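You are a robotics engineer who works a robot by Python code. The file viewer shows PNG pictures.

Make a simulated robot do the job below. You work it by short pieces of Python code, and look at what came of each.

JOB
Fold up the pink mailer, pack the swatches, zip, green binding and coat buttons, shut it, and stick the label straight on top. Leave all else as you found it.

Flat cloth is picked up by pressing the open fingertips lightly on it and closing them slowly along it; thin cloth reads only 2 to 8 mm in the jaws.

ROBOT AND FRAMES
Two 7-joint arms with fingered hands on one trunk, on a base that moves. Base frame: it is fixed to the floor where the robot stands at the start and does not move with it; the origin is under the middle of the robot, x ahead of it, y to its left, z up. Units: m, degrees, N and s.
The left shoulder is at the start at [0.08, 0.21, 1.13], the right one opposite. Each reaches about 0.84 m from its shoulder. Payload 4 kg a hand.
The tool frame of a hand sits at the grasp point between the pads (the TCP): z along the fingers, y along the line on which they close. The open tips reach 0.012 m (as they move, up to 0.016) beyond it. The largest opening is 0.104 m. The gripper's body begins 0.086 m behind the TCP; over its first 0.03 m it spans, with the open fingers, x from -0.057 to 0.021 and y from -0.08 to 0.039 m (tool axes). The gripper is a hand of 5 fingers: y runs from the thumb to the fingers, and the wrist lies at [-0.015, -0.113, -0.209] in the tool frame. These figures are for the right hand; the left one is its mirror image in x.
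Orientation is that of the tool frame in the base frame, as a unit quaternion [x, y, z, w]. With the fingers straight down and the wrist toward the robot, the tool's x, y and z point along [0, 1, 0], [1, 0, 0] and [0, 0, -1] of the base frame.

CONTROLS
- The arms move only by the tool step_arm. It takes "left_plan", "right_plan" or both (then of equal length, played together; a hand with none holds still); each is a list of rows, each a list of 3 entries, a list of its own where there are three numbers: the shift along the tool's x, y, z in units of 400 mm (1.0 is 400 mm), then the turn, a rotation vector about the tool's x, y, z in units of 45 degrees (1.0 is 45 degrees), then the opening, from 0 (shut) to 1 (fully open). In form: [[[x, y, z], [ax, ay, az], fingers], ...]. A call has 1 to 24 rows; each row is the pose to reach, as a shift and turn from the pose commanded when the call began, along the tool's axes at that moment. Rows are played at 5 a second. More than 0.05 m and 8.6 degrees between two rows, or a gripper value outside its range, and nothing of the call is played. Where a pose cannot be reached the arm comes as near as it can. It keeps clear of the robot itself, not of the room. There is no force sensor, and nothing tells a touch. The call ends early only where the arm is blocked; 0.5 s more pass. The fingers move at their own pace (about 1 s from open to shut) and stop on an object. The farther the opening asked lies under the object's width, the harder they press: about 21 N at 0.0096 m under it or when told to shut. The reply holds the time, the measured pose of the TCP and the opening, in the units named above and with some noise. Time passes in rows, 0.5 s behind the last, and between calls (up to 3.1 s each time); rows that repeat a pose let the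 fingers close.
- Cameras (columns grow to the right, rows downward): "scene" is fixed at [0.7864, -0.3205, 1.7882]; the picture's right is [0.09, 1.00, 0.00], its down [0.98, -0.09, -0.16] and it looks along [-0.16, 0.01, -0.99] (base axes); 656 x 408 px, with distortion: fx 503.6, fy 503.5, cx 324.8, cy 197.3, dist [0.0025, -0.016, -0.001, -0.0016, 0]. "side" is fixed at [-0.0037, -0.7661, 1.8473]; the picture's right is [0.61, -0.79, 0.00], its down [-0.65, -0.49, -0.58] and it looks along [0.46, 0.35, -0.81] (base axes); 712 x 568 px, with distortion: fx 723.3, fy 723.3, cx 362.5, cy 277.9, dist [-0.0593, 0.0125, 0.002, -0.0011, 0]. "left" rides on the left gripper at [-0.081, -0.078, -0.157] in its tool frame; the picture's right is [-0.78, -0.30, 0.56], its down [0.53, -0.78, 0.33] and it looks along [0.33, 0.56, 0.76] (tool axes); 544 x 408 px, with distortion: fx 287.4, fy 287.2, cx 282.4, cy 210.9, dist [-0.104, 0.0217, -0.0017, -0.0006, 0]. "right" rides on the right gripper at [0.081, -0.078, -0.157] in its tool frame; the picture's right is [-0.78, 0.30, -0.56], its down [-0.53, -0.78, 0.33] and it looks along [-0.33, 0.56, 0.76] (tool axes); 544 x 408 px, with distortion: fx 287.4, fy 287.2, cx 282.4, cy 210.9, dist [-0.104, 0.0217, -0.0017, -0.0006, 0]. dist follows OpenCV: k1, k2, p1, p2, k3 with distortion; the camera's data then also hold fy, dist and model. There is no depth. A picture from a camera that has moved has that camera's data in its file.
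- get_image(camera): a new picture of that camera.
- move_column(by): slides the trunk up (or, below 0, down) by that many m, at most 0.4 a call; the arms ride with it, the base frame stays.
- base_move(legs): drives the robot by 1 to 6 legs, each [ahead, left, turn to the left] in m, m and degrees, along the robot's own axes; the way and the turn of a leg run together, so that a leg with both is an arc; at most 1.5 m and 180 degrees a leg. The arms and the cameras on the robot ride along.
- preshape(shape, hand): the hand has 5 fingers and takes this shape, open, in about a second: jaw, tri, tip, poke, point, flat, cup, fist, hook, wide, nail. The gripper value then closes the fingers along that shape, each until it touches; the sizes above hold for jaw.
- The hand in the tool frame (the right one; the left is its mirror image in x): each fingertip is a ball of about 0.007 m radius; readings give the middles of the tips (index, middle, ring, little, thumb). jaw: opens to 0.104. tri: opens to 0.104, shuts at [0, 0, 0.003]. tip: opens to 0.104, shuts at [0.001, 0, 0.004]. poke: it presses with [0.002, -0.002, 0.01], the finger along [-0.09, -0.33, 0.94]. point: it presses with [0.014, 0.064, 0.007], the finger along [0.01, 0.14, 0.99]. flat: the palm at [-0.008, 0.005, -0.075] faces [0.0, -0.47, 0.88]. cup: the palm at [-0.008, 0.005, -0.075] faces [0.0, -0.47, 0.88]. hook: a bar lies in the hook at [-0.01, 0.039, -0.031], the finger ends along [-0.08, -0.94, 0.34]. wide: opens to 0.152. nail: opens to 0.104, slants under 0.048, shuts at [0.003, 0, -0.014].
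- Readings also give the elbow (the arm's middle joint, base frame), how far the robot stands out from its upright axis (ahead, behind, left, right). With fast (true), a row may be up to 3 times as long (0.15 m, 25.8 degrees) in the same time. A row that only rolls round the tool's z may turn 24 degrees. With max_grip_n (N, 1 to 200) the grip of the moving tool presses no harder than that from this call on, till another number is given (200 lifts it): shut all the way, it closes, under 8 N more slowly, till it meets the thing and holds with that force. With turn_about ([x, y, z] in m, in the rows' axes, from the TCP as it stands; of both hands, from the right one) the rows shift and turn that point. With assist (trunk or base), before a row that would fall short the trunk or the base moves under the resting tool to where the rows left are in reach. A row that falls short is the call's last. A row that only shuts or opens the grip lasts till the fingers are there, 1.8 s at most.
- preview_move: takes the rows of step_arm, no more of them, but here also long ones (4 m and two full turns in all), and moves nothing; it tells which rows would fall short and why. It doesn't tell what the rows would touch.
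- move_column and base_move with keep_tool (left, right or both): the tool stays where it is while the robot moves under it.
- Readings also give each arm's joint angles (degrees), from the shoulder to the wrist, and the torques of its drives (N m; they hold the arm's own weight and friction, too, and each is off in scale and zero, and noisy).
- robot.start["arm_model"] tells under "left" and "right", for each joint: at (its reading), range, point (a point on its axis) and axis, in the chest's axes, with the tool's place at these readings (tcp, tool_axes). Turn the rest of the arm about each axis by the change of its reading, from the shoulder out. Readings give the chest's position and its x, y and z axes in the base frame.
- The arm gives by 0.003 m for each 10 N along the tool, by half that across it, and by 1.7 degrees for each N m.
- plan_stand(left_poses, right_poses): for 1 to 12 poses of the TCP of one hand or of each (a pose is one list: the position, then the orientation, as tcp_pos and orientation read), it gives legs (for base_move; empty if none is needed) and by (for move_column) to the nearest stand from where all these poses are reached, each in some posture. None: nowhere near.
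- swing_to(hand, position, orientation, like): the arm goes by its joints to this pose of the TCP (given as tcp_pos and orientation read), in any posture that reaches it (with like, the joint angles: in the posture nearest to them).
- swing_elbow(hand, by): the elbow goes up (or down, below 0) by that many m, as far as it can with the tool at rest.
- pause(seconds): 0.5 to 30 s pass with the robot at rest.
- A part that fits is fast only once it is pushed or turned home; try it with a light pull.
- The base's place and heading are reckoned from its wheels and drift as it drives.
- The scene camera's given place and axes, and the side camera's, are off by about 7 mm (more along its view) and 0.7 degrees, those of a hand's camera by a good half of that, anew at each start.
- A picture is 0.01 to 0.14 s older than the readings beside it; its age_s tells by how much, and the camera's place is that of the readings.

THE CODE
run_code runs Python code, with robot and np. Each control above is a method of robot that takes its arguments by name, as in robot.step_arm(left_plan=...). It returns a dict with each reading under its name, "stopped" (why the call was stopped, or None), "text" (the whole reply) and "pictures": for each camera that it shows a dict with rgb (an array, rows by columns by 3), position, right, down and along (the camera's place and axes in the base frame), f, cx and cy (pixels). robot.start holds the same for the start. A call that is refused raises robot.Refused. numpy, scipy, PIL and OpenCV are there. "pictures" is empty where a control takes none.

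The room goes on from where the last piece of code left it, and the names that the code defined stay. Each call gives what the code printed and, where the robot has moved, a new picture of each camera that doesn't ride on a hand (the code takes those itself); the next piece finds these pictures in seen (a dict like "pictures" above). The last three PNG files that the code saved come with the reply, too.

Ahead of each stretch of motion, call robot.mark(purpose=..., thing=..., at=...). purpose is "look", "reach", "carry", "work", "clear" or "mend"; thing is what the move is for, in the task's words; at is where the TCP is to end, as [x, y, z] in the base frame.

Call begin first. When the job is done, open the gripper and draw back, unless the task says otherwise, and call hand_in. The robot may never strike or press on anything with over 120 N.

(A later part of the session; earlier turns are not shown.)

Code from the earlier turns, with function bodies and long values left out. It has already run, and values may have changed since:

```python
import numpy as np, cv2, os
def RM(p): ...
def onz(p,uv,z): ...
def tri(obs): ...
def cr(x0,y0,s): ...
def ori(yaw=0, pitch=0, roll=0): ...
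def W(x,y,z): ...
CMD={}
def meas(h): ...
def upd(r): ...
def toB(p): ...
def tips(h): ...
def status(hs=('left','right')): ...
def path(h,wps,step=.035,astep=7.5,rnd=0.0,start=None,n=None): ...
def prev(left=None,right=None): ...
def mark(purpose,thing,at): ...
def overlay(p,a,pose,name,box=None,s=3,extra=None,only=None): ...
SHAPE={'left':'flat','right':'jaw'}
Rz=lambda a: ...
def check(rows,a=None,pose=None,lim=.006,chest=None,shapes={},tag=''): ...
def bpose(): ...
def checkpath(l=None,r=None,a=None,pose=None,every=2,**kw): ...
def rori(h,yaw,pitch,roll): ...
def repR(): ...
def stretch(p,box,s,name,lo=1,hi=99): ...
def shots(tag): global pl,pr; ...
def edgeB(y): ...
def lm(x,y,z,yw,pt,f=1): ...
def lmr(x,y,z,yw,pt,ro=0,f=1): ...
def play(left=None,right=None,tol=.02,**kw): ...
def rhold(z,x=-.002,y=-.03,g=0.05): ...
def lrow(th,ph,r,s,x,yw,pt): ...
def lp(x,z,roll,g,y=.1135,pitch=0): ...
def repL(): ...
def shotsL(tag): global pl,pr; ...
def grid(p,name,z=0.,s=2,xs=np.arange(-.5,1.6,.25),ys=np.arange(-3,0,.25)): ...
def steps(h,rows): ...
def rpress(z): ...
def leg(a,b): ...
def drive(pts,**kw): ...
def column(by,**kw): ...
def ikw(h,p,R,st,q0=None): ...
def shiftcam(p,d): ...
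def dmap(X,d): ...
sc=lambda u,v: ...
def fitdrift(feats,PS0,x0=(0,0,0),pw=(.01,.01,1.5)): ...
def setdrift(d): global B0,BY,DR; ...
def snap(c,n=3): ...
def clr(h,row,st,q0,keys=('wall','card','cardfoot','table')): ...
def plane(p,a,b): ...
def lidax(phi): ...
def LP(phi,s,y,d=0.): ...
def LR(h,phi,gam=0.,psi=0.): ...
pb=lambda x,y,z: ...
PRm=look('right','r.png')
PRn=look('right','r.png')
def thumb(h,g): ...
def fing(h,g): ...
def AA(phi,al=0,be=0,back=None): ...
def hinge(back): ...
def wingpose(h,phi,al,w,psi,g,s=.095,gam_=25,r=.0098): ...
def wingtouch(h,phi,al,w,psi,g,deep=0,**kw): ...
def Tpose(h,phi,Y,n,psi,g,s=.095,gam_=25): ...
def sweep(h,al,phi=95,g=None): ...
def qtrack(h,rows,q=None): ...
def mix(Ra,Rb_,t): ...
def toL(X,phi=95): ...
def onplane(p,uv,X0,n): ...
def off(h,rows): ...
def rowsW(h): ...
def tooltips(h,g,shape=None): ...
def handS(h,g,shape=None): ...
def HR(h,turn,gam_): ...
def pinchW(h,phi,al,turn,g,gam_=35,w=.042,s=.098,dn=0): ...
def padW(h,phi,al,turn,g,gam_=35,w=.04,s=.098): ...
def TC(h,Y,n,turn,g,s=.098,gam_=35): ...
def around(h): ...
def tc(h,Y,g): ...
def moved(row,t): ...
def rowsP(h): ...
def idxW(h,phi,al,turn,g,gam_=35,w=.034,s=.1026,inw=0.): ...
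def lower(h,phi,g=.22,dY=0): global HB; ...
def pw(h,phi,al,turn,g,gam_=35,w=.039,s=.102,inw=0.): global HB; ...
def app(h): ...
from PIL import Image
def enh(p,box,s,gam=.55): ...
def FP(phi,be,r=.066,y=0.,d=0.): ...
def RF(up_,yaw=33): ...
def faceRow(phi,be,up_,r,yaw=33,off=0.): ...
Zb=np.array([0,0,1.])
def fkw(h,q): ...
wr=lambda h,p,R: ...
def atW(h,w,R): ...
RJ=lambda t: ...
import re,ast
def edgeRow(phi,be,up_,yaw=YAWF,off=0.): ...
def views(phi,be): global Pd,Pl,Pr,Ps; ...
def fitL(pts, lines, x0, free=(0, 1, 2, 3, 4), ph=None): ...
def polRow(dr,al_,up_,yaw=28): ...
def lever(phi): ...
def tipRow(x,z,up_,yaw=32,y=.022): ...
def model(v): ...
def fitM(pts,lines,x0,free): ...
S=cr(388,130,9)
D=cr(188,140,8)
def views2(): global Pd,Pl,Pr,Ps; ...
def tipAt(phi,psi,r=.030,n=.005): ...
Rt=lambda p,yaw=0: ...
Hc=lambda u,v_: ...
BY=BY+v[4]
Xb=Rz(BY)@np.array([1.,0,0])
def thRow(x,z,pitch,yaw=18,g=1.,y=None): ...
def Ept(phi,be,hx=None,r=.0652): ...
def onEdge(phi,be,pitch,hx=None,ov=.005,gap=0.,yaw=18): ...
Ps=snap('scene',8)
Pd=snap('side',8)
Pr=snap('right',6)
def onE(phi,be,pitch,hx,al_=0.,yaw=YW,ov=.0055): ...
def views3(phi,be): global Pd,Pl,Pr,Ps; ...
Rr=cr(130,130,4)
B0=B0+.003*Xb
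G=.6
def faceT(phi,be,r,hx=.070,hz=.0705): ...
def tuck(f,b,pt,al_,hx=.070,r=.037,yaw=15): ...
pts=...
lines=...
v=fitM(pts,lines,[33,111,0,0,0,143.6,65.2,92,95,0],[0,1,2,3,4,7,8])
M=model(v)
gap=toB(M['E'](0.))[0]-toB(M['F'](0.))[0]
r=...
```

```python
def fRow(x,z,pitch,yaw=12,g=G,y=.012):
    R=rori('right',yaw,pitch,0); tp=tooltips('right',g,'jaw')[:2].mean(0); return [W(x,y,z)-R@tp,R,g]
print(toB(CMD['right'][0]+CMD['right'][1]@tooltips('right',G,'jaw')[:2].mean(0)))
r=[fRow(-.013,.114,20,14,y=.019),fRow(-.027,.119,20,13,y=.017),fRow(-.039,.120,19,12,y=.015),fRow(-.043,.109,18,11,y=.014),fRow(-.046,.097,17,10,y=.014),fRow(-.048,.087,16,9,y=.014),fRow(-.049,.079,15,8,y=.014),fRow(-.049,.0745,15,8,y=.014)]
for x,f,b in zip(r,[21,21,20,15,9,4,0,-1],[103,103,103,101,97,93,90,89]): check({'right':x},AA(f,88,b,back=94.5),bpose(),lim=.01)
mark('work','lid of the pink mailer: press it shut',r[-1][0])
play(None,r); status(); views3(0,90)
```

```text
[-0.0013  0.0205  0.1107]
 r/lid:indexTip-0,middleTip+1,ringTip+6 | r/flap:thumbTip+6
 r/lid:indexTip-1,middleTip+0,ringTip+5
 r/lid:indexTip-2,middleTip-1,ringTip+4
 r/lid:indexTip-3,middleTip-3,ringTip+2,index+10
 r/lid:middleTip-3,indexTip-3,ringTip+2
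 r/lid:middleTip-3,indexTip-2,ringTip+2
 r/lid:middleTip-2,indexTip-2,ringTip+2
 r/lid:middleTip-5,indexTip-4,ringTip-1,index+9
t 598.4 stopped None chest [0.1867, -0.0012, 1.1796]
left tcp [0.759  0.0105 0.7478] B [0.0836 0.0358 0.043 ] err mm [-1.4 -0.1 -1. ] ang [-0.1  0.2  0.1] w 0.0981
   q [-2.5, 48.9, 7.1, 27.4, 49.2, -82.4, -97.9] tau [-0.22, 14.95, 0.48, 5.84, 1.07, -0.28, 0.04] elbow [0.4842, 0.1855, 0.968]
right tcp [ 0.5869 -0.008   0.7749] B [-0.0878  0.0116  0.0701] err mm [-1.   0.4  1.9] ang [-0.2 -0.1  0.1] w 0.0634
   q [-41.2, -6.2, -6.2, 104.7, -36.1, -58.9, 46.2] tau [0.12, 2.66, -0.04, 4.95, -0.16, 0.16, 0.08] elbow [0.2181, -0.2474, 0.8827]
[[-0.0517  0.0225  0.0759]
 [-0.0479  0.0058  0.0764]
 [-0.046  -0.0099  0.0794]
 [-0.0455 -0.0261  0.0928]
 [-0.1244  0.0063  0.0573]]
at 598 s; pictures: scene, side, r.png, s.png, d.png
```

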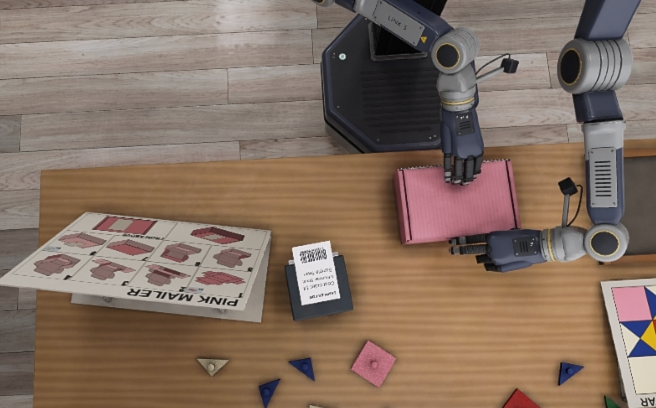

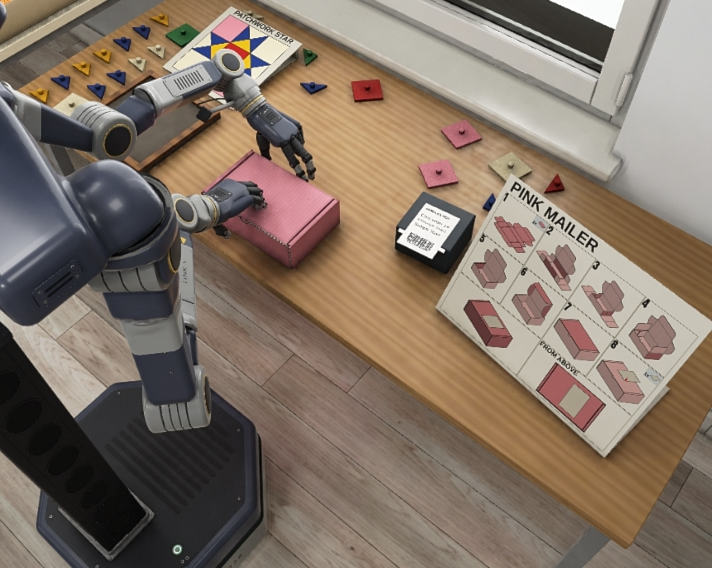

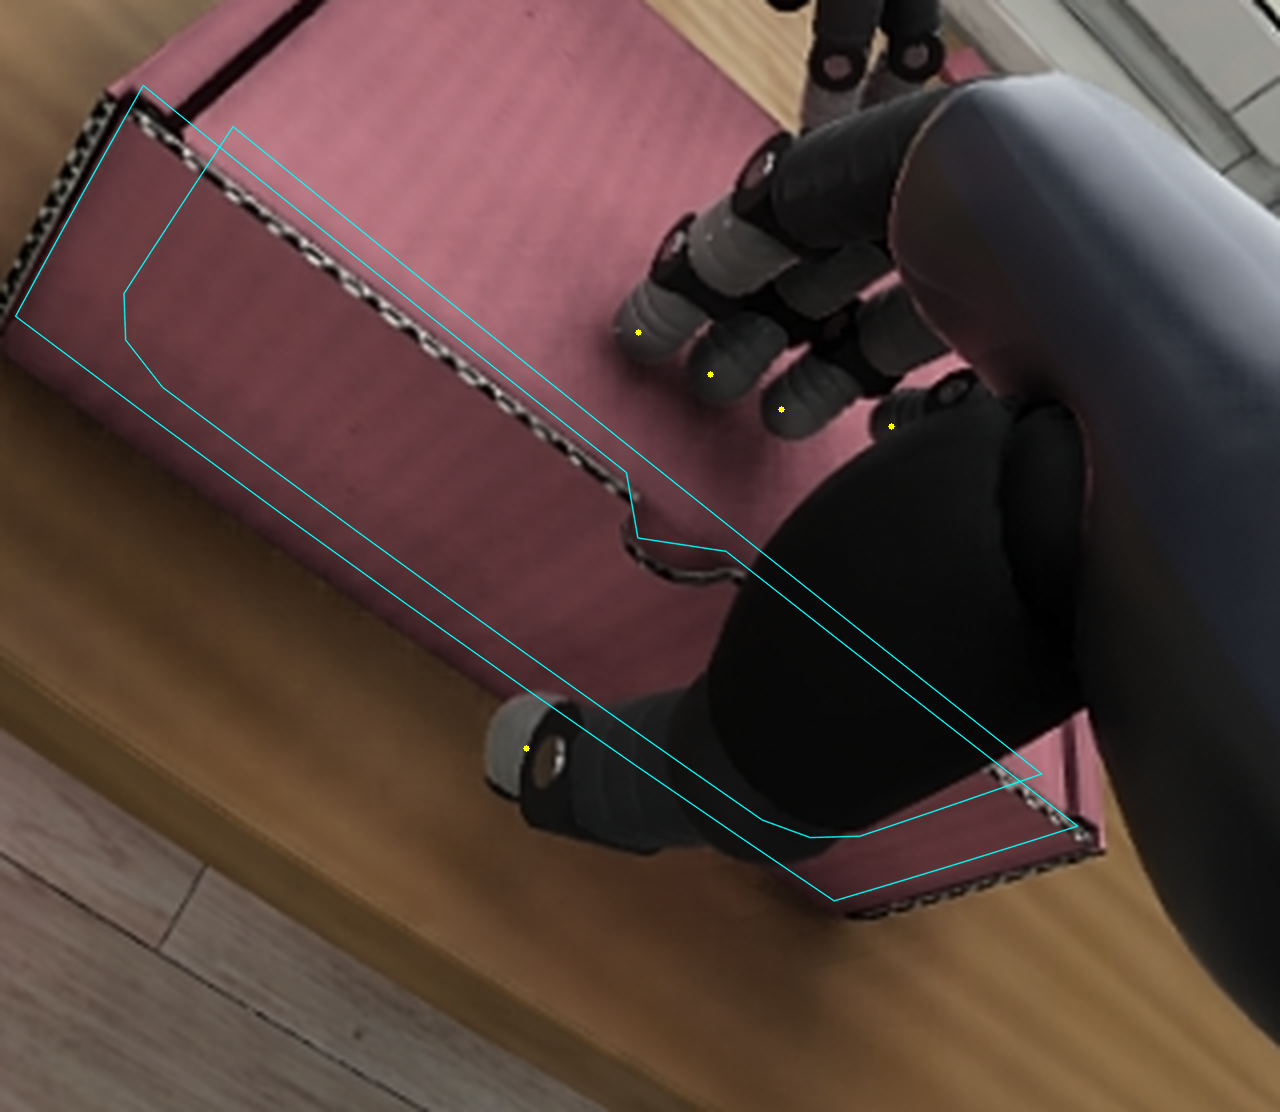

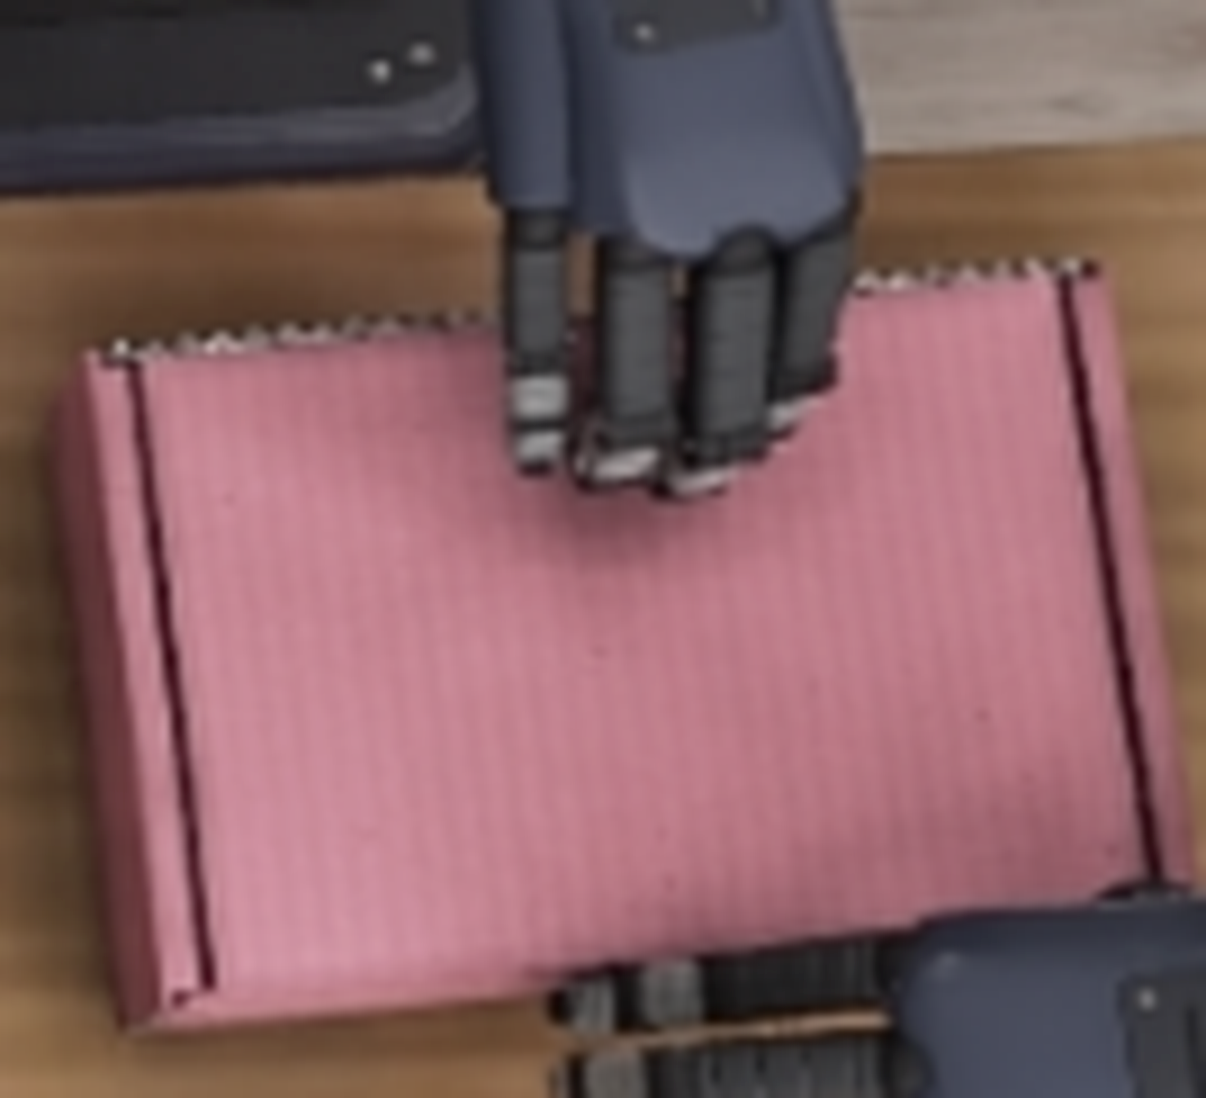

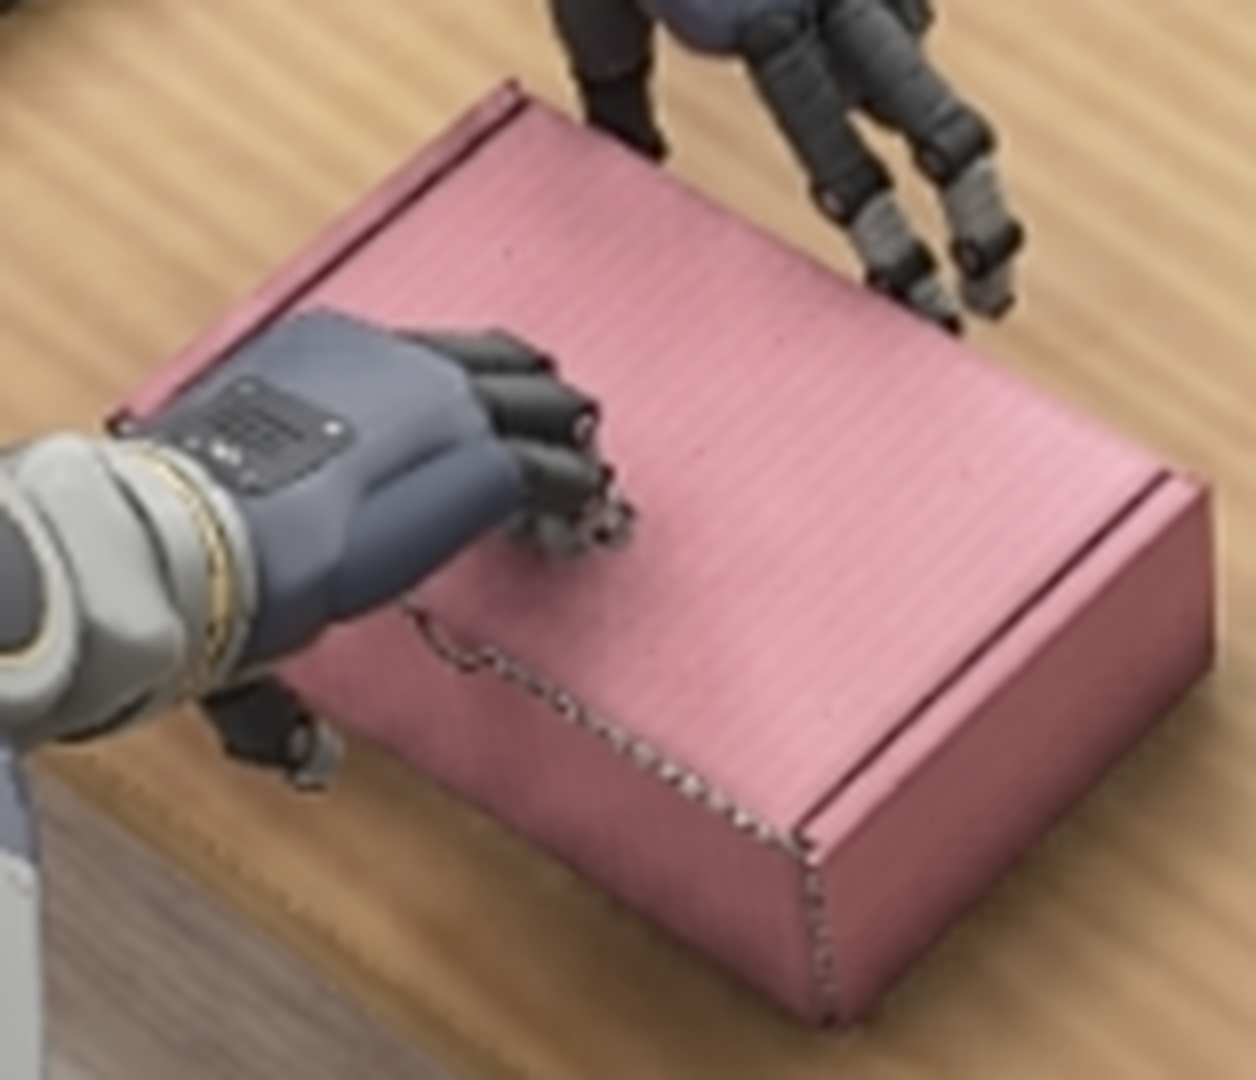

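```python
Ps=snap('scene',10); Pd=snap('side',10)
Image.fromarray(np.hstack([enh(Ps,(275,230,365,330),9,.8),enh(Pd,(388,183,478,283),9,.7)])).save('s.png')
Image.fromarray(np.hstack([enh(PRm,(0,0,544,408),2,.8),enh(PRn,(0,0,544,408),2,.8)])).save('c.png')
Image.fromarray(enh(Pd,(520,300,690,460),7,.9)).save('d.png')
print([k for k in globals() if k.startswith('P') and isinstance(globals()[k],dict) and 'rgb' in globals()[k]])
```

```text
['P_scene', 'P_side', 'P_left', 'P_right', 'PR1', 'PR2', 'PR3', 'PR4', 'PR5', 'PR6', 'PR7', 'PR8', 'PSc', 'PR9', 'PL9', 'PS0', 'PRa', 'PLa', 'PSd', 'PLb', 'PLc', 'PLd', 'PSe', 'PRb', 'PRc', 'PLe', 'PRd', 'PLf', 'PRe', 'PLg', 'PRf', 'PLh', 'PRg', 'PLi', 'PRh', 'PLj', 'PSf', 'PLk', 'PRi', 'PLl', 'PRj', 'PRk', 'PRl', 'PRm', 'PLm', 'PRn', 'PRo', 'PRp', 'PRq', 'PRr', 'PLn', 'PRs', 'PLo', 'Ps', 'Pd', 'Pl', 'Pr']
at 598 s; pictures: s.png, d.png
```

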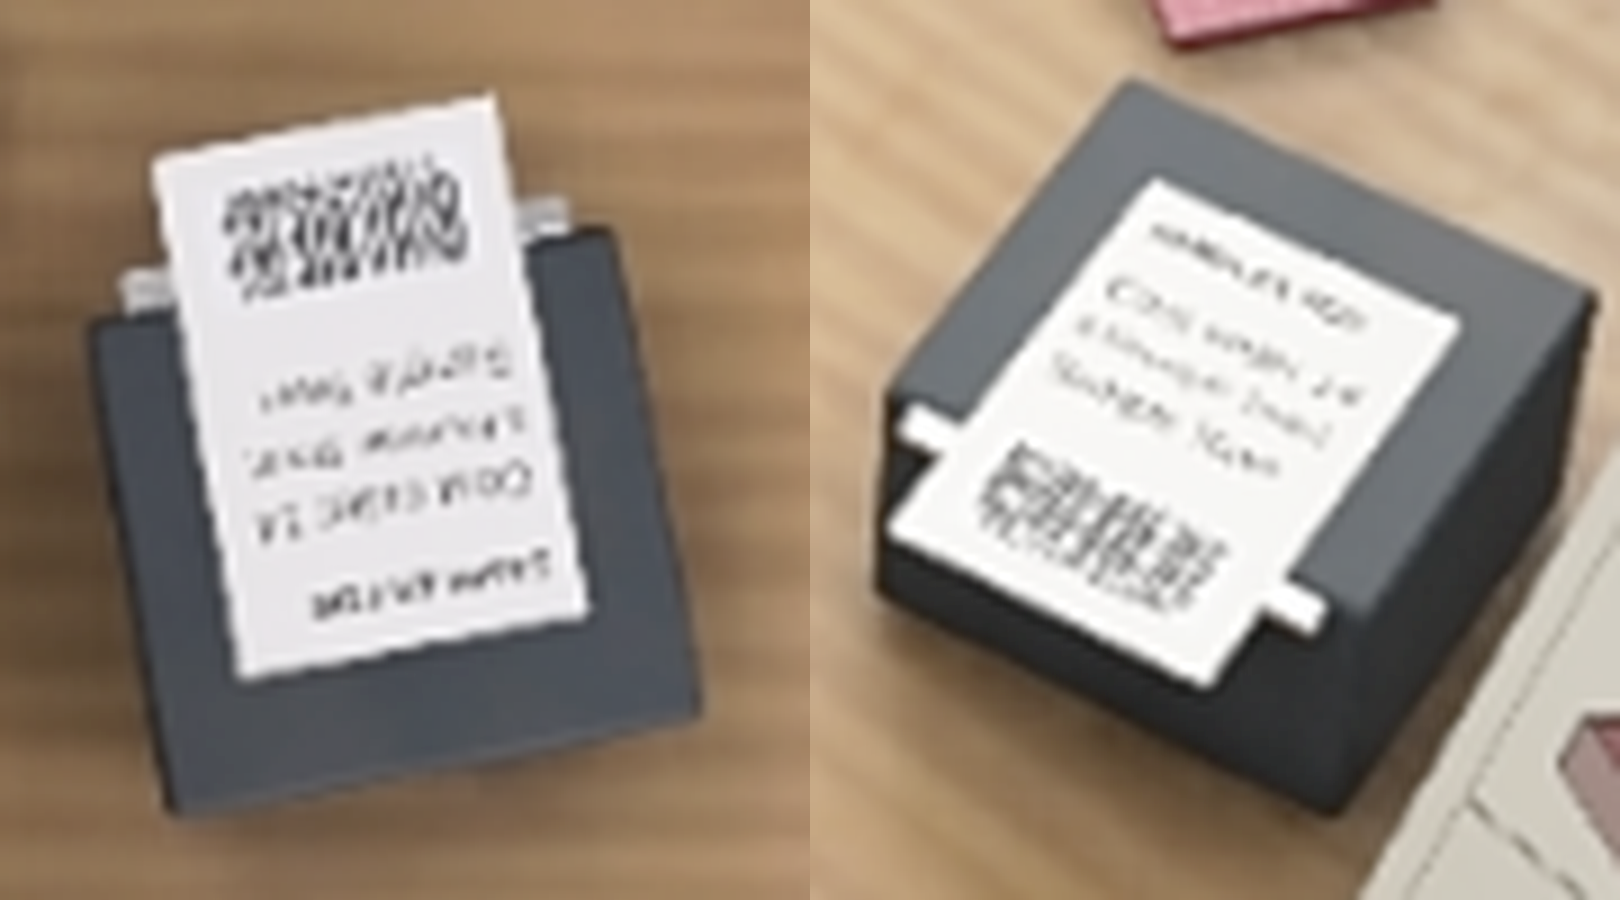

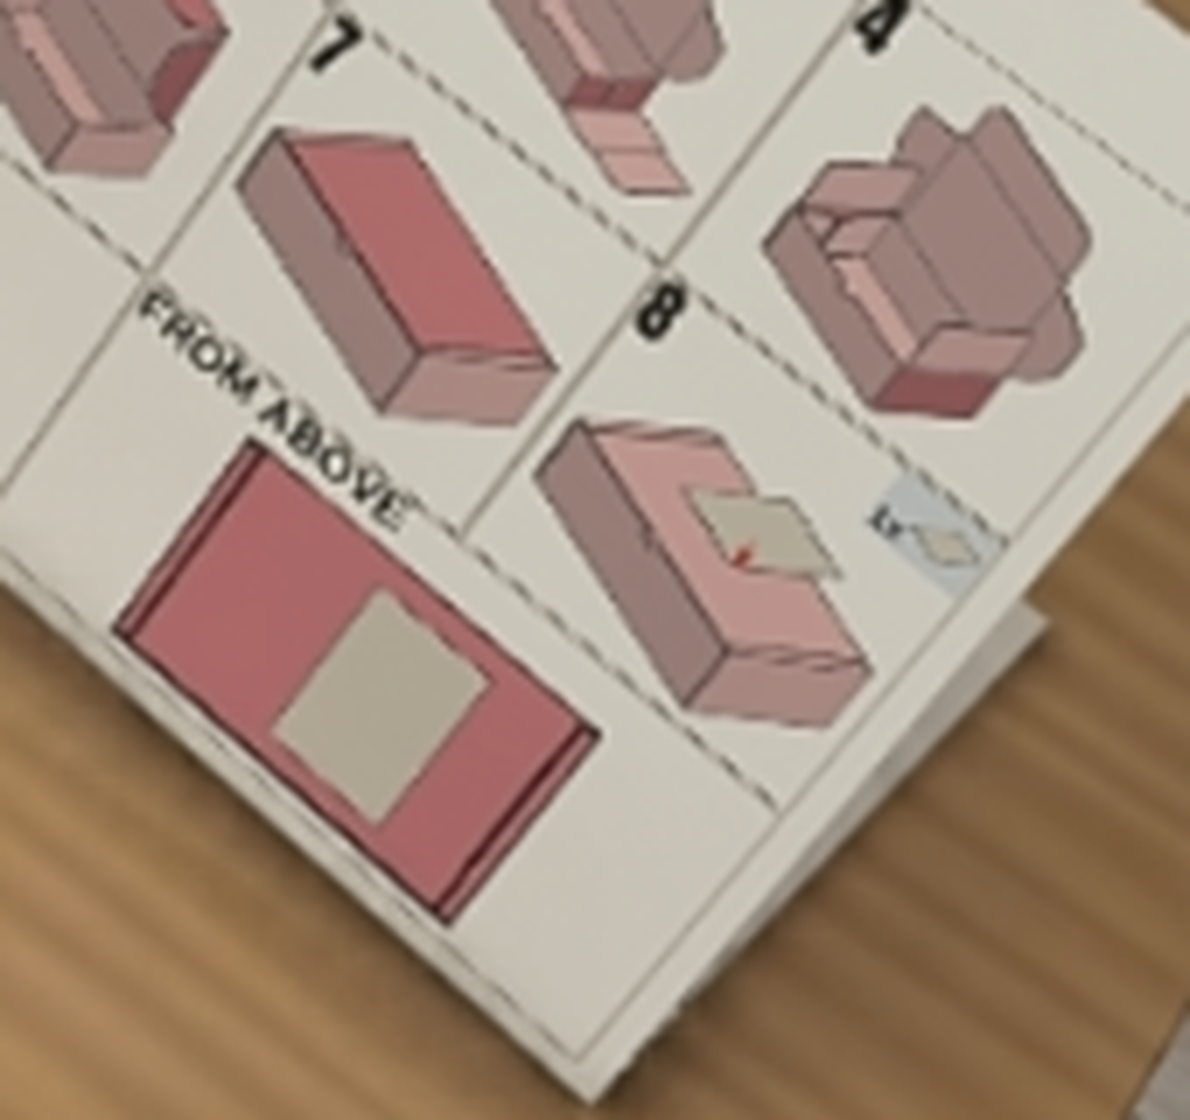

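```python
Hm=cv2.getPerspectiveTransform(np.float32([(250,438),(600,733),(447,922),(114,628)]),np.float32([(.0775,.1185),(.0775,-.1185),(-.0775,-.1185),(-.0775,.1185)]))
Lc=cv2.perspectiveTransform(np.float32([[(381,587),(490,682),(380,829),(272,733)]]),Hm)[0]; print(Lc.round(4),Lc.mean(0))
S=cr(275,230,9); D=lambda u,v_:cr(388,183,9)(u-810,v_)
sc={'FL':S(495,92),'FR':S(151,160),'BR':S(238,682),'BL':S(591,614)}; sd={'FL':D(886,530),'FR':D(1212,689),'BR':D(1462,320),'BL':D(1154,177)}
LB={}
for k in sc:
    o=tri([(Ps,sc[k]),(Pd,sd[k])]); print(k,o,onz(Ps,sc[k],.778).round(4))
print('bar',tri([(Ps,S(569,212)),(Pd,D(905,420))]),tri([(Ps,S(123,290)),(Pd,D(1322,617))]))
print('top',tri([(Ps,S(612,228)),(Pd,D(886,392))]),tri([(Ps,S(90,325)),(Pd,D(1355,612))]))
# which stored hand pictures show the label?
import itertools
Lw=np.array([onz(Ps,sc[k],.778) for k in sc])
for k in [k for k in globals() if re.fullmatch('PR[0-9a-z]',k)]:
    p_=globals()[k]; c=(Lw.mean(0)-p_['position'])@RM(p_); 
    if c[2]>0 and abs(c[0]/c[2])<.8 and abs(c[1]/c[2])<.6: print(k,round(float(np.linalg.norm(c)),2),p_['position'].round(2))
```

```text
[[ 0.0587  0.0152]
 [ 0.0575 -0.0593]
 [-0.0607 -0.0615]
 [-0.0601  0.0147]] [-0.0011 -0.0227]
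FL (array([ 0.7225, -0.2935,  0.7772]), [array([ 0.1, -0.1]), array([ 0., -0.])]) [ 0.7226 -0.2936  0.778 ]
FR (array([ 0.7292, -0.371 ,  0.7758]), [array([ 0.1, -0. ]), array([ 0., -0.])]) [ 0.7295 -0.371   0.778 ]
BR (array([ 0.8436, -0.3618,  0.7788]), [array([ 0.5, -0.4]), array([ 0.6, -0. ])]) [ 0.8443 -0.3629  0.778 ]
BL (array([ 0.8379, -0.2848,  0.7784]), [array([ 0.1, -0.1]), array([ 0.1, -0. ])]) [ 0.838 -0.285  0.778]
bar (array([ 0.7503, -0.2796,  0.7762]), [array([ 0.2, -0.2]), array([ 0.3, -0. ])]) (array([ 0.7572, -0.3798,  0.7778]), [array([ 0., -0.]), array([ 0., -0.])])
top (array([ 0.755 , -0.2709,  0.7749]), [array([ 0., -0.]), array([ 0., -0.])]) (array([ 0.7633, -0.3862,  0.778 ]), [array([ 0.8, -0.5]), array([0.9, 0. ])])
PR7 0.85 [ 0.94 -1.04  1.21]
PRb 0.54 [ 0.41 -0.18  1.15]
PRc 0.8 [ 1.04 -0.99  1.15]
PRd 0.52 [ 1.1  -0.73  0.89]
PRe 0.52 [ 1.11 -0.73  0.84]
PRf 0.52 [ 1.1  -0.73  0.84]
PRg 0.52 [ 1.1  -0.73  0.86]
PRh 0.77 [ 1.02 -0.96  1.15]
PRi 0.59 [ 0.36 -0.17  1.15]
PRl 0.43 [ 0.44 -0.13  0.96]
PRr 0.29 [ 0.6  -0.29  1.  ]
PRs 0.41 [ 0.59 -0.07  1.04]
at 598 s; pictures: none, as the robot has not moved
```

```python
LF=np.array([(.7225+.7292)/2,(-.2935-.371)/2,.777]); LY=np.degrees(np.arctan2((-.2848-.3618)/2-LF[1],(.8379+.8436)/2-LF[0])); print(LF,LY)
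Lx=Rz(LY)@np.array([1.,0,0]); RG=ori(LY,64)
Gp=LF+.0095*Lx+np.array([0,0,.004])
pre=[Gp-.036*Lx+np.array([0,0,.004]),RG,.34]
pc,Rc,_=CMD['right']
rw=[(pc+np.array([-.004,-.004,.03]),Rc,.55),(np.array([.60,-.10,.835]),ori(8,30),.5),(np.array([.655,-.25,.825]),ori(6,54),.4),(pre[0]+np.array([-.012,.012,.012]),ori(LY,63),.34),pre]
r=path('right',rw,step=.035,rnd=.7)
print(len(r),steps('right',r))
for x,q in zip(r,qtrack('right',r)): print(x[0].round(3),q)
checkpath(None,r,AA(0,88,90),bpose(),every=2,lim=.02)
check({'right':[Gp,RG,.34]},None,None,shapes={'right':'tri'},lim=.04); check({'right':[Gp,RG,0]},None,None,shapes={'right':'tri'},lim=.02)
prev(None,r)
```

```text
[ 0.7258 -0.3322  0.777 ] 4.453993582132664
12 (np.float64(0.033), np.float64(5.2))
[ 0.586 -0.019  0.8  ] [-40, -7, -5, 110, -33, -62, 42]
[ 0.59  -0.044  0.815] [-39, -12, -3, 114, -34, -54, 41]
[ 0.595 -0.074  0.826] [-38, -18, 2, 117, -34, -44, 39]
[ 0.602 -0.105  0.833] [-37, -24, 7, 118, -33, -33, 39]
[ 0.613 -0.135  0.833] [-34, -27, 12, 116, -34, -22, 41]
[ 0.624 -0.165  0.831] [-31, -28, 15, 112, -35, -10, 43]
[ 0.635 -0.196  0.829] [-26, -27, 19, 107, -35, 1, 43]
[ 0.646 -0.226  0.827] [-24, -25, 24, 101, -34, 12, 43]
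[ 0.658 -0.256  0.822] [-23, -22, 29, 94, -33, 23, 43]
[ 0.67  -0.284  0.812] [-24, -17, 36, 86, -35, 31, 43]
[ 0.683 -0.312  0.8  ] [-24, -11, 45, 77, -40, 41, 45]
[ 0.699 -0.334  0.785] [-19, -1, 52, 66, -52, 53, 48]
0 l/table:thumbTip+19 | l/base:thumbTip+17 | l/back:indexTip-3,thumb-3,thumbTip-3,index-3 | l/lid:index-1,thumb-0,indexTip+7,middle+17 | l/ebL:thumb+10,thumbTip+14 | l/wingL:thumb+4 | l/outL:thumb+12,thumbTip+17 | l/ribL:thumb+7 | l/inL:thumb+5,thumbTip+11 | r/lid:middleTip+19,indexTip+20 | hands forearm-cam 74
2 l/table:thumbTip+19 | l/base:thumbTip+17 | l/back:indexTip-3,thumb-3,thumbTip-3,index-3 | l/lid:index-1,thumb-0,indexTip+7,middle+17 | l/ebL:thumb+10,thumbTip+14 | l/wingL:thumb+4 | l/outL:thumb+12,thumbTip+17 | l/ribL:thumb+7 | l/inL:thumb+5,thumbTip+11 | hands index-indexTip 124
4 l/table:thumbTip+19 | l/base:thumbTip+17 | l/back:indexTip-3,thumb-3,thumbTip-3,index-3 | l/lid:index-1,thumb-0,indexTip+7,middle+17 | l/ebL:thumb+10,thumbTip+14 | l/wingL:thumb+4 | l/outL:thumb+12,thumbTip+17 | l/ribL:thumb+7 | l/inL:thumb+5,thumbTip+11 | hands index-indexTip 145
6 l/table:thumbTip+19 | l/base:thumbTip+17 | l/back:indexTip-3,thumb-3,thumbTip-3,index-3 | l/lid:index-1,thumb-0,indexTip+7,middle+17 | l/ebL:thumb+10,thumbTip+14 | l/wingL:thumb+4 | l/outL:thumb+12,thumbTip+17 | l/ribL:thumb+7 | l/inL:thumb+5,thumbTip+11 | hands indexTip-indexTip 174
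8 l/table:thumbTip+19 | l/base:thumbTip+17 | l/back:indexTip-3,thumb-3,thumbTip-3,index-3 | l/lid:index-1,thumb-0,indexTip+7,middle+17 | l/ebL:thumb+10,thumbTip+14 | l/wingL:thumb+4 | l/outL:thumb+12,thumbTip+17 | l/ribL:thumb+7 | l/inL:thumb+5,thumbTip+11 | hands indexTip-indexTip 214
10 l/table:thumbTip+19 | l/base:thumbTip+17 | l/back:indexTip-3,thumb-3,thumbTip-3,index-3 | l/lid:index-1,thumb-0,indexTip+7,middle+17 | l/ebL:thumb+10,thumbTip+14 | l/wingL:thumb+4 | l/outL:thumb+12,thumbTip+17 | l/ribL:thumb+7 | l/inL:thumb+5,thumbTip+11 | hands indexTip-indexTip 254
11 l/table:thumbTip+19 | l/base:thumbTip+17 | l/back:indexTip-3,thumb-3,thumbTip-3,index-3 | l/lid:index-1,thumb-0,indexTip+7,middle+17 | l/ebL:thumb+10,thumbTip+14 | l/wingL:thumb+4 | l/outL:thumb+12,thumbTip+17 | l/ribL:thumb+7 | l/inL:thumb+5,thumbTip+11 | hands indexTip-indexTip 271
 r/table:wrist+21 | r/dispenser:middleTip+17,indexTip+17,thumbTip+23,index+30 | r/label:thumbTip+11,thumb+14,middleTip+14,indexTip+14 | r/bar:middleTip+16,indexTip+16,thumbTip+18,index+28
 r/dispenser:indexTip+9,middleTip+9,thumbTip+15 | r/label:thumbTip-4,thumb-2,indexTip-2,middleTip-2 | r/bar:indexTip+3,middleTip+3,thumbTip+7,index+16
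right every row is in reach
right fingertips at the last pose, as now bent (base frame): [[0.719, -0.327, 0.817], [0.721, -0.344, 0.818], [0.72, -0.36, 0.819], [0.71, -0.377, 0.827], [0.685, -0.335, 0.748]]
at 598 s; pictures: scene, side
```

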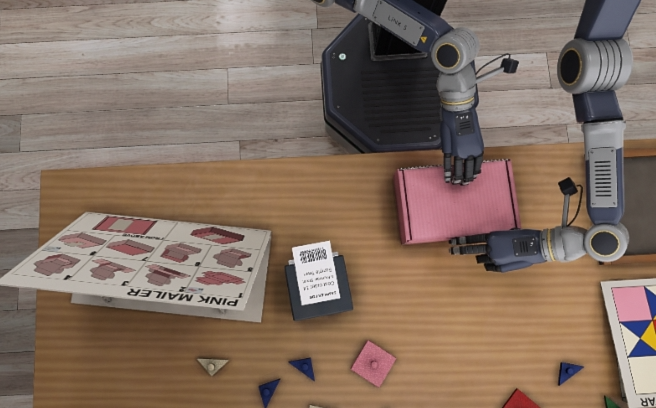

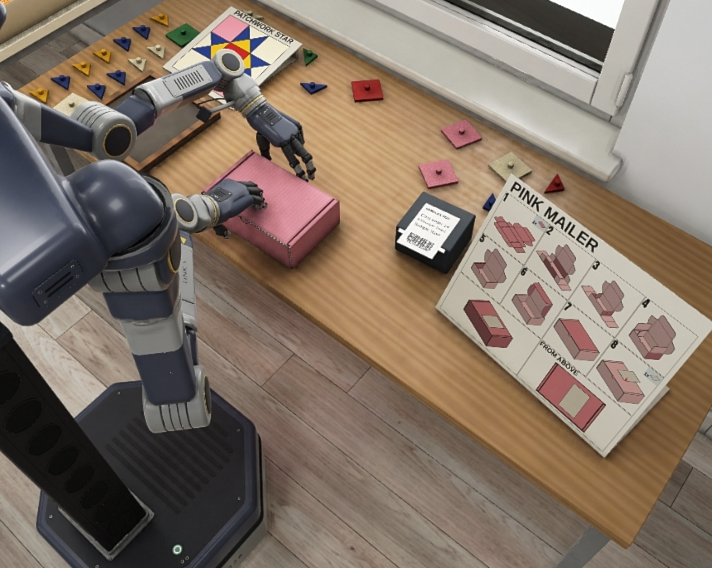

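```python
pre=[pre[0],RG,.6]
rw=[(pc+np.array([-.004,-.004,.03]),Rc,.6),(np.array([.60,-.10,.835]),ori(8,30),.6),(np.array([.655,-.25,.825]),ori(6,54),.6),(pre[0]+np.array([-.012,.012,.012]),ori(LY,63),.6),pre]
r=path('right',rw,step=.035,rnd=.7)
pl_,Rl_,_=CMD['left']; RP=rori('left',72,18,0)
l=path('left',[(pl_+.006*Xb+.03*Zb,Rl_,.9),(W(.088,.06,.115),mix(Rl_,RP,.4),.5),(W(.062,.085,.135),RP,.05)],n=len(r),rnd=.5)
checkpath(l,r,AA(0,88,90,back=94),np.r_[B0-.003*Xb,0,0,BY],every=2,lim=.004)
mark('reach','label on its dispenser',pre[0])
play(l,r)
r_=robot.preshape(shape='tri',hand='right'); upd(r_); SHAPE['right']='tri'; CMD['right'][2]=1.
status()
Ps=snap('scene',8); Pd=snap('side',8); Pr=snap('right',8); Pl=snap('left',4)
Lw=np.array([[.7225,-.2935,.777],[.7292,-.371,.777],[.8436,-.3618,.777],[.8379,-.2848,.777]])
overlay(Pr,AA(0,88,90),bpose(),'r.png',(160,150,460,408),4,only=['zz'],extra=np.r_[Lw,tips('right')])
Image.fromarray(enh(Pd,(188,140,345,285),7,.8)).save('d.png')
Image.fromarray(enh(Pl,(0,0,544,408),2,.7)).save('l.png')
```

```text
0 l/back:indexTip+3,thumb+3,thumbTip+3 | hands forearm-cam 74
2 hands index-indexTip 119
4 hands index-indexTip 144
6 hands index-indexTip 194
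8 hands index-indexTip 256
10 hands index-indexTip 323
11 hands forearm-forearm 332
t 602.4 stopped None chest [0.1874, -0.0011, 1.1784]
left tcp [0.7368 0.0607 0.8384] B [0.0597 0.0853 0.1336] err mm [-2.3  0.3 -1.4] ang [0.2 0.3 0.3] w 0.004
   q [-1.2, 32.5, 10.6, 71.4, 47.9, -90.2, -73.6] tau [-0.24, 12.05, -0.01, 5.82, 1.06, 0.25, 0.05] elbow [0.4169, 0.194, 0.912]
right tcp [ 0.6983 -0.334   0.7839] B [ 0.0344 -0.3105  0.0791] err mm [-1.1  0.3 -1.1] ang [-0.1  0.3 -0.1] w 0.0949
   q [-17.0, -1.9, 49.1, 67.3, -50.8, 51.9, 47.4] tau [0.33, 2.83, 0.56, 6.26, 0.68, 0.69, 0.04] elbow [0.2283, -0.2036, 0.8798]
at 603 s; pictures: scene, side, r.png, d.png, l.png
```

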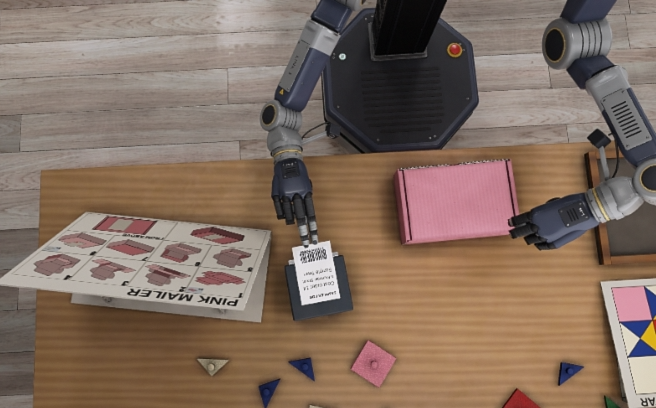

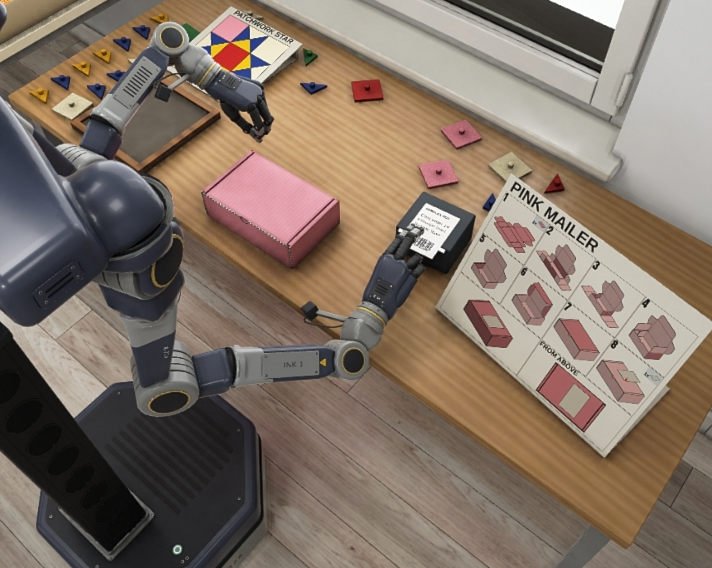

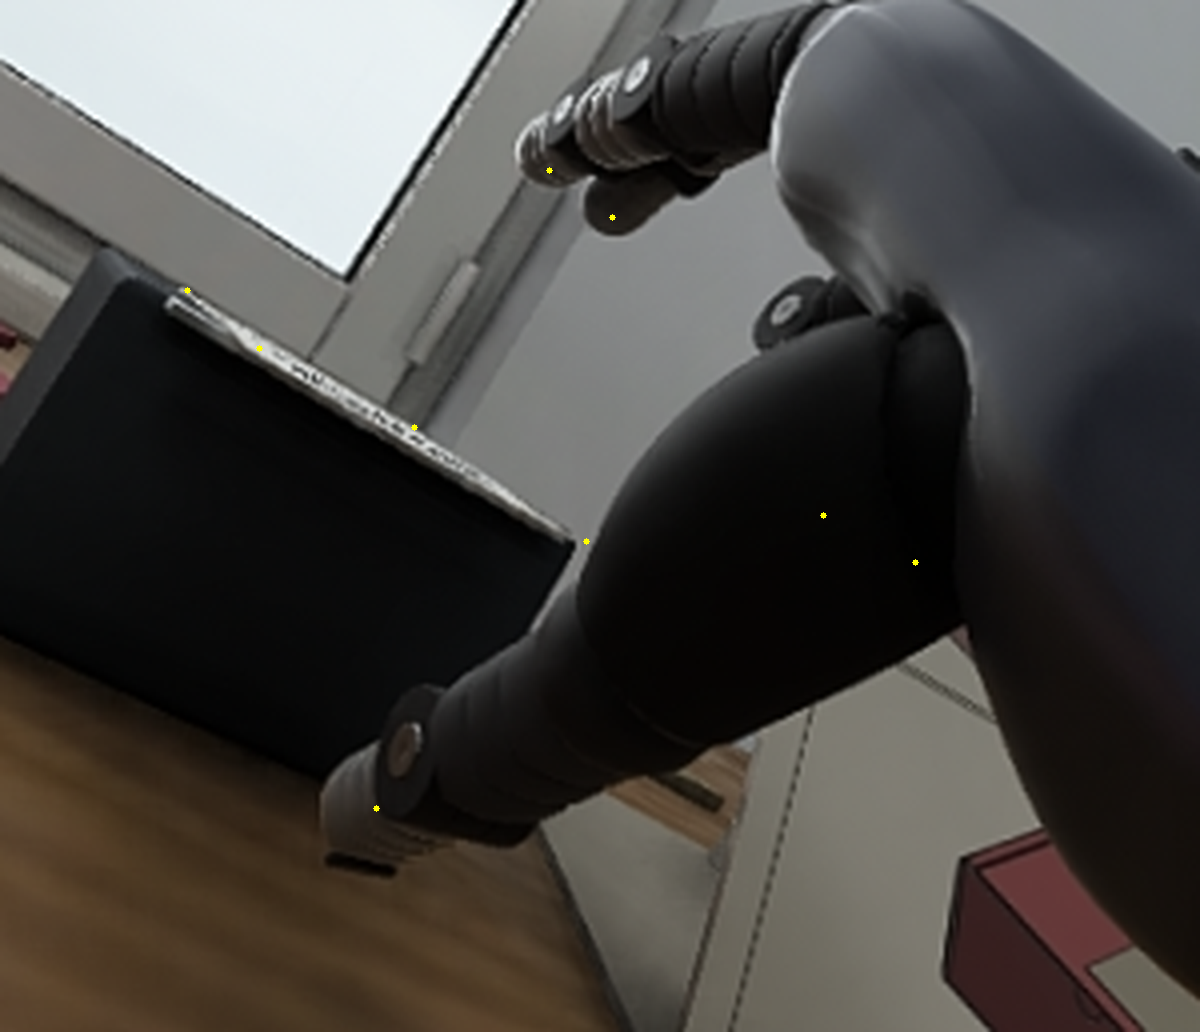

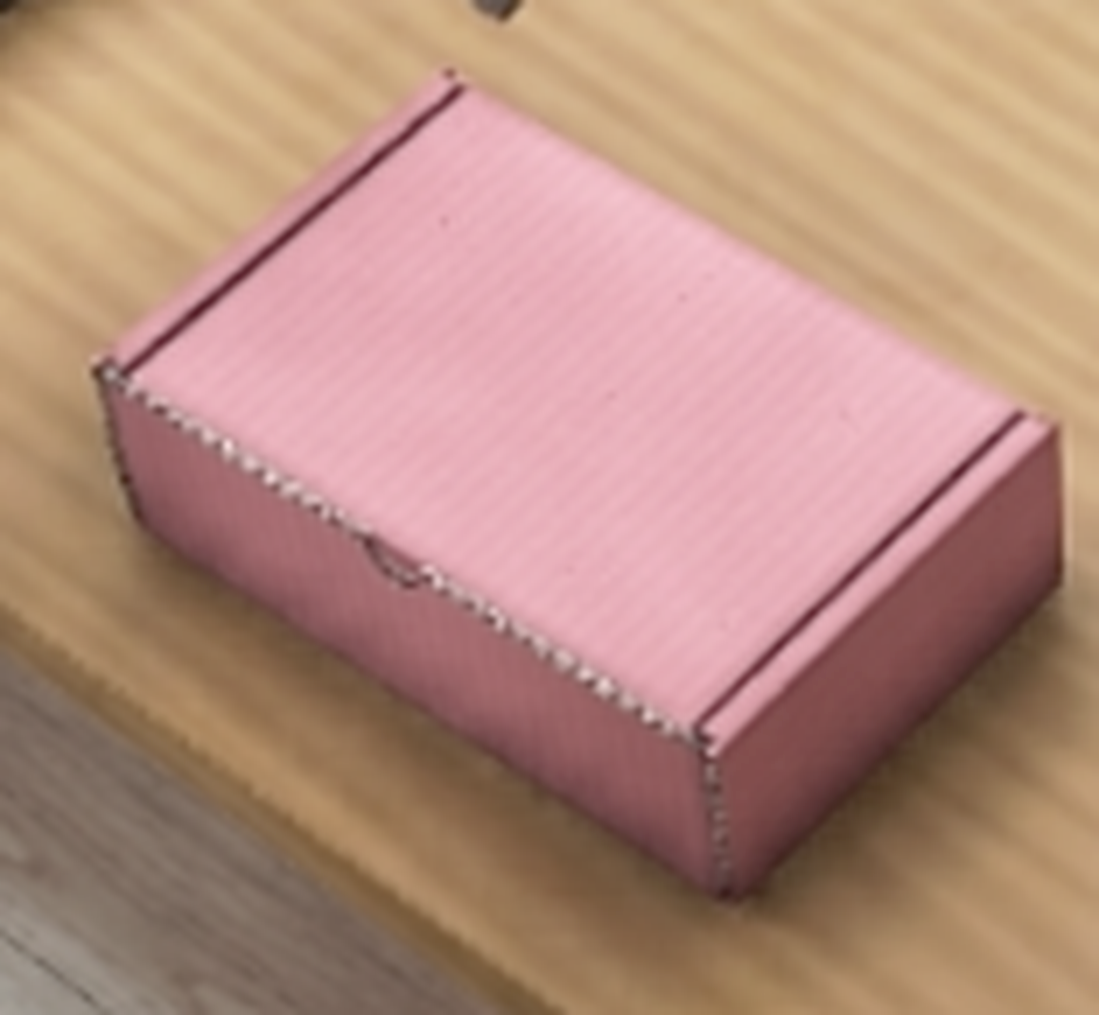

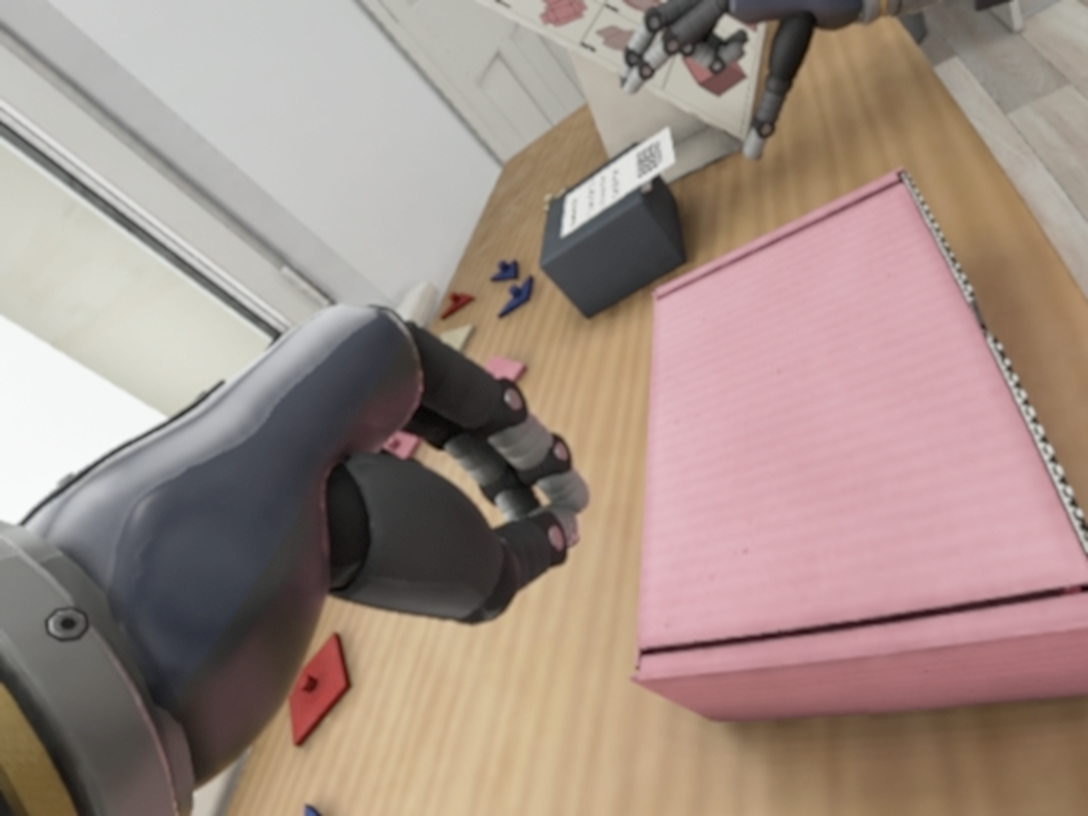

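```python
PsBox,PdBox,PlBox=Ps,Pd,Pl
Gp=LF+.0105*Lx+np.array([.001,0,.004])
r=[[Gp-.026*Lx+[0,0,.002],RG,.7],[Gp-.015*Lx+[0,0,.001],RG,.45],[Gp-.006*Lx,RG,.3],[Gp,RG,.2],[Gp,RG,0.]]
mark('reach','label: pinch its free end',Gp)
play(None,r,max_grip_n=7); status()
Ps=snap('scene',8); Pd=snap('side',8); Pr=snap('right',8); Pl=snap('left',6)
overlay(Pr,AA(0,88,90),bpose(),'r.png',(160,150,460,408),4,only=['zz'],extra=np.r_[Lw,tips('right')])
Image.fromarray(np.hstack([enh(Ps,(275,215,365,325),8,.8),enh(Pd,(380,183,470,293),8,.7)])).save('s.png')
Image.fromarray(enh(Pl,(255,0,415,160),7,.7)).save('l.png')
p,R=meas('right'); print(((tips('right')-p)@R).round(4),tips('right').round(4))
```

```text
t 605.3 stopped None chest [0.1876, -0.0011, 1.1784]
left tcp [0.7369 0.0607 0.8383] B [0.0598 0.0853 0.1335] err mm [-2.2  0.3 -1.5] ang [0.2 0.3 0.3] w 0.0044
   q [-1.2, 32.5, 10.6, 71.4, 47.9, -90.2, -73.6] tau [-0.24, 12.33, -0.04, 5.62, 1.06, 0.26, 0.05] elbow [0.4169, 0.194, 0.912]
right tcp [ 0.7366 -0.3308  0.7817] B [ 0.0726 -0.306   0.0769] err mm [-0.7  0.6  0.7] ang [-0.1  0.3 -0.1] w 0.0
   q [-13.3, 7.0, 50.5, 60.8, -59.5, 53.7, 48.0] tau [0.3, 3.74, -0.24, 5.69, 0.56, 0.46, 0.07] elbow [0.276, -0.1916, 0.8774]
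[[ 0.0091  0.0043  0.0046]
 [-0.0096  0.0049  0.0033]
 [-0.025  -0.007  -0.0575]
 [-0.0365 -0.0077 -0.0627]
 [ 0.0007 -0.0089  0.0031]] [[ 0.7419 -0.3213  0.7835]
 [ 0.7424 -0.34    0.7846]
 [ 0.684  -0.3599  0.8009]
 [ 0.6799 -0.3717  0.8026]
 [ 0.7354 -0.3302  0.7723]]
at 605 s; pictures: scene, side, r.png, s.png, l.png
```

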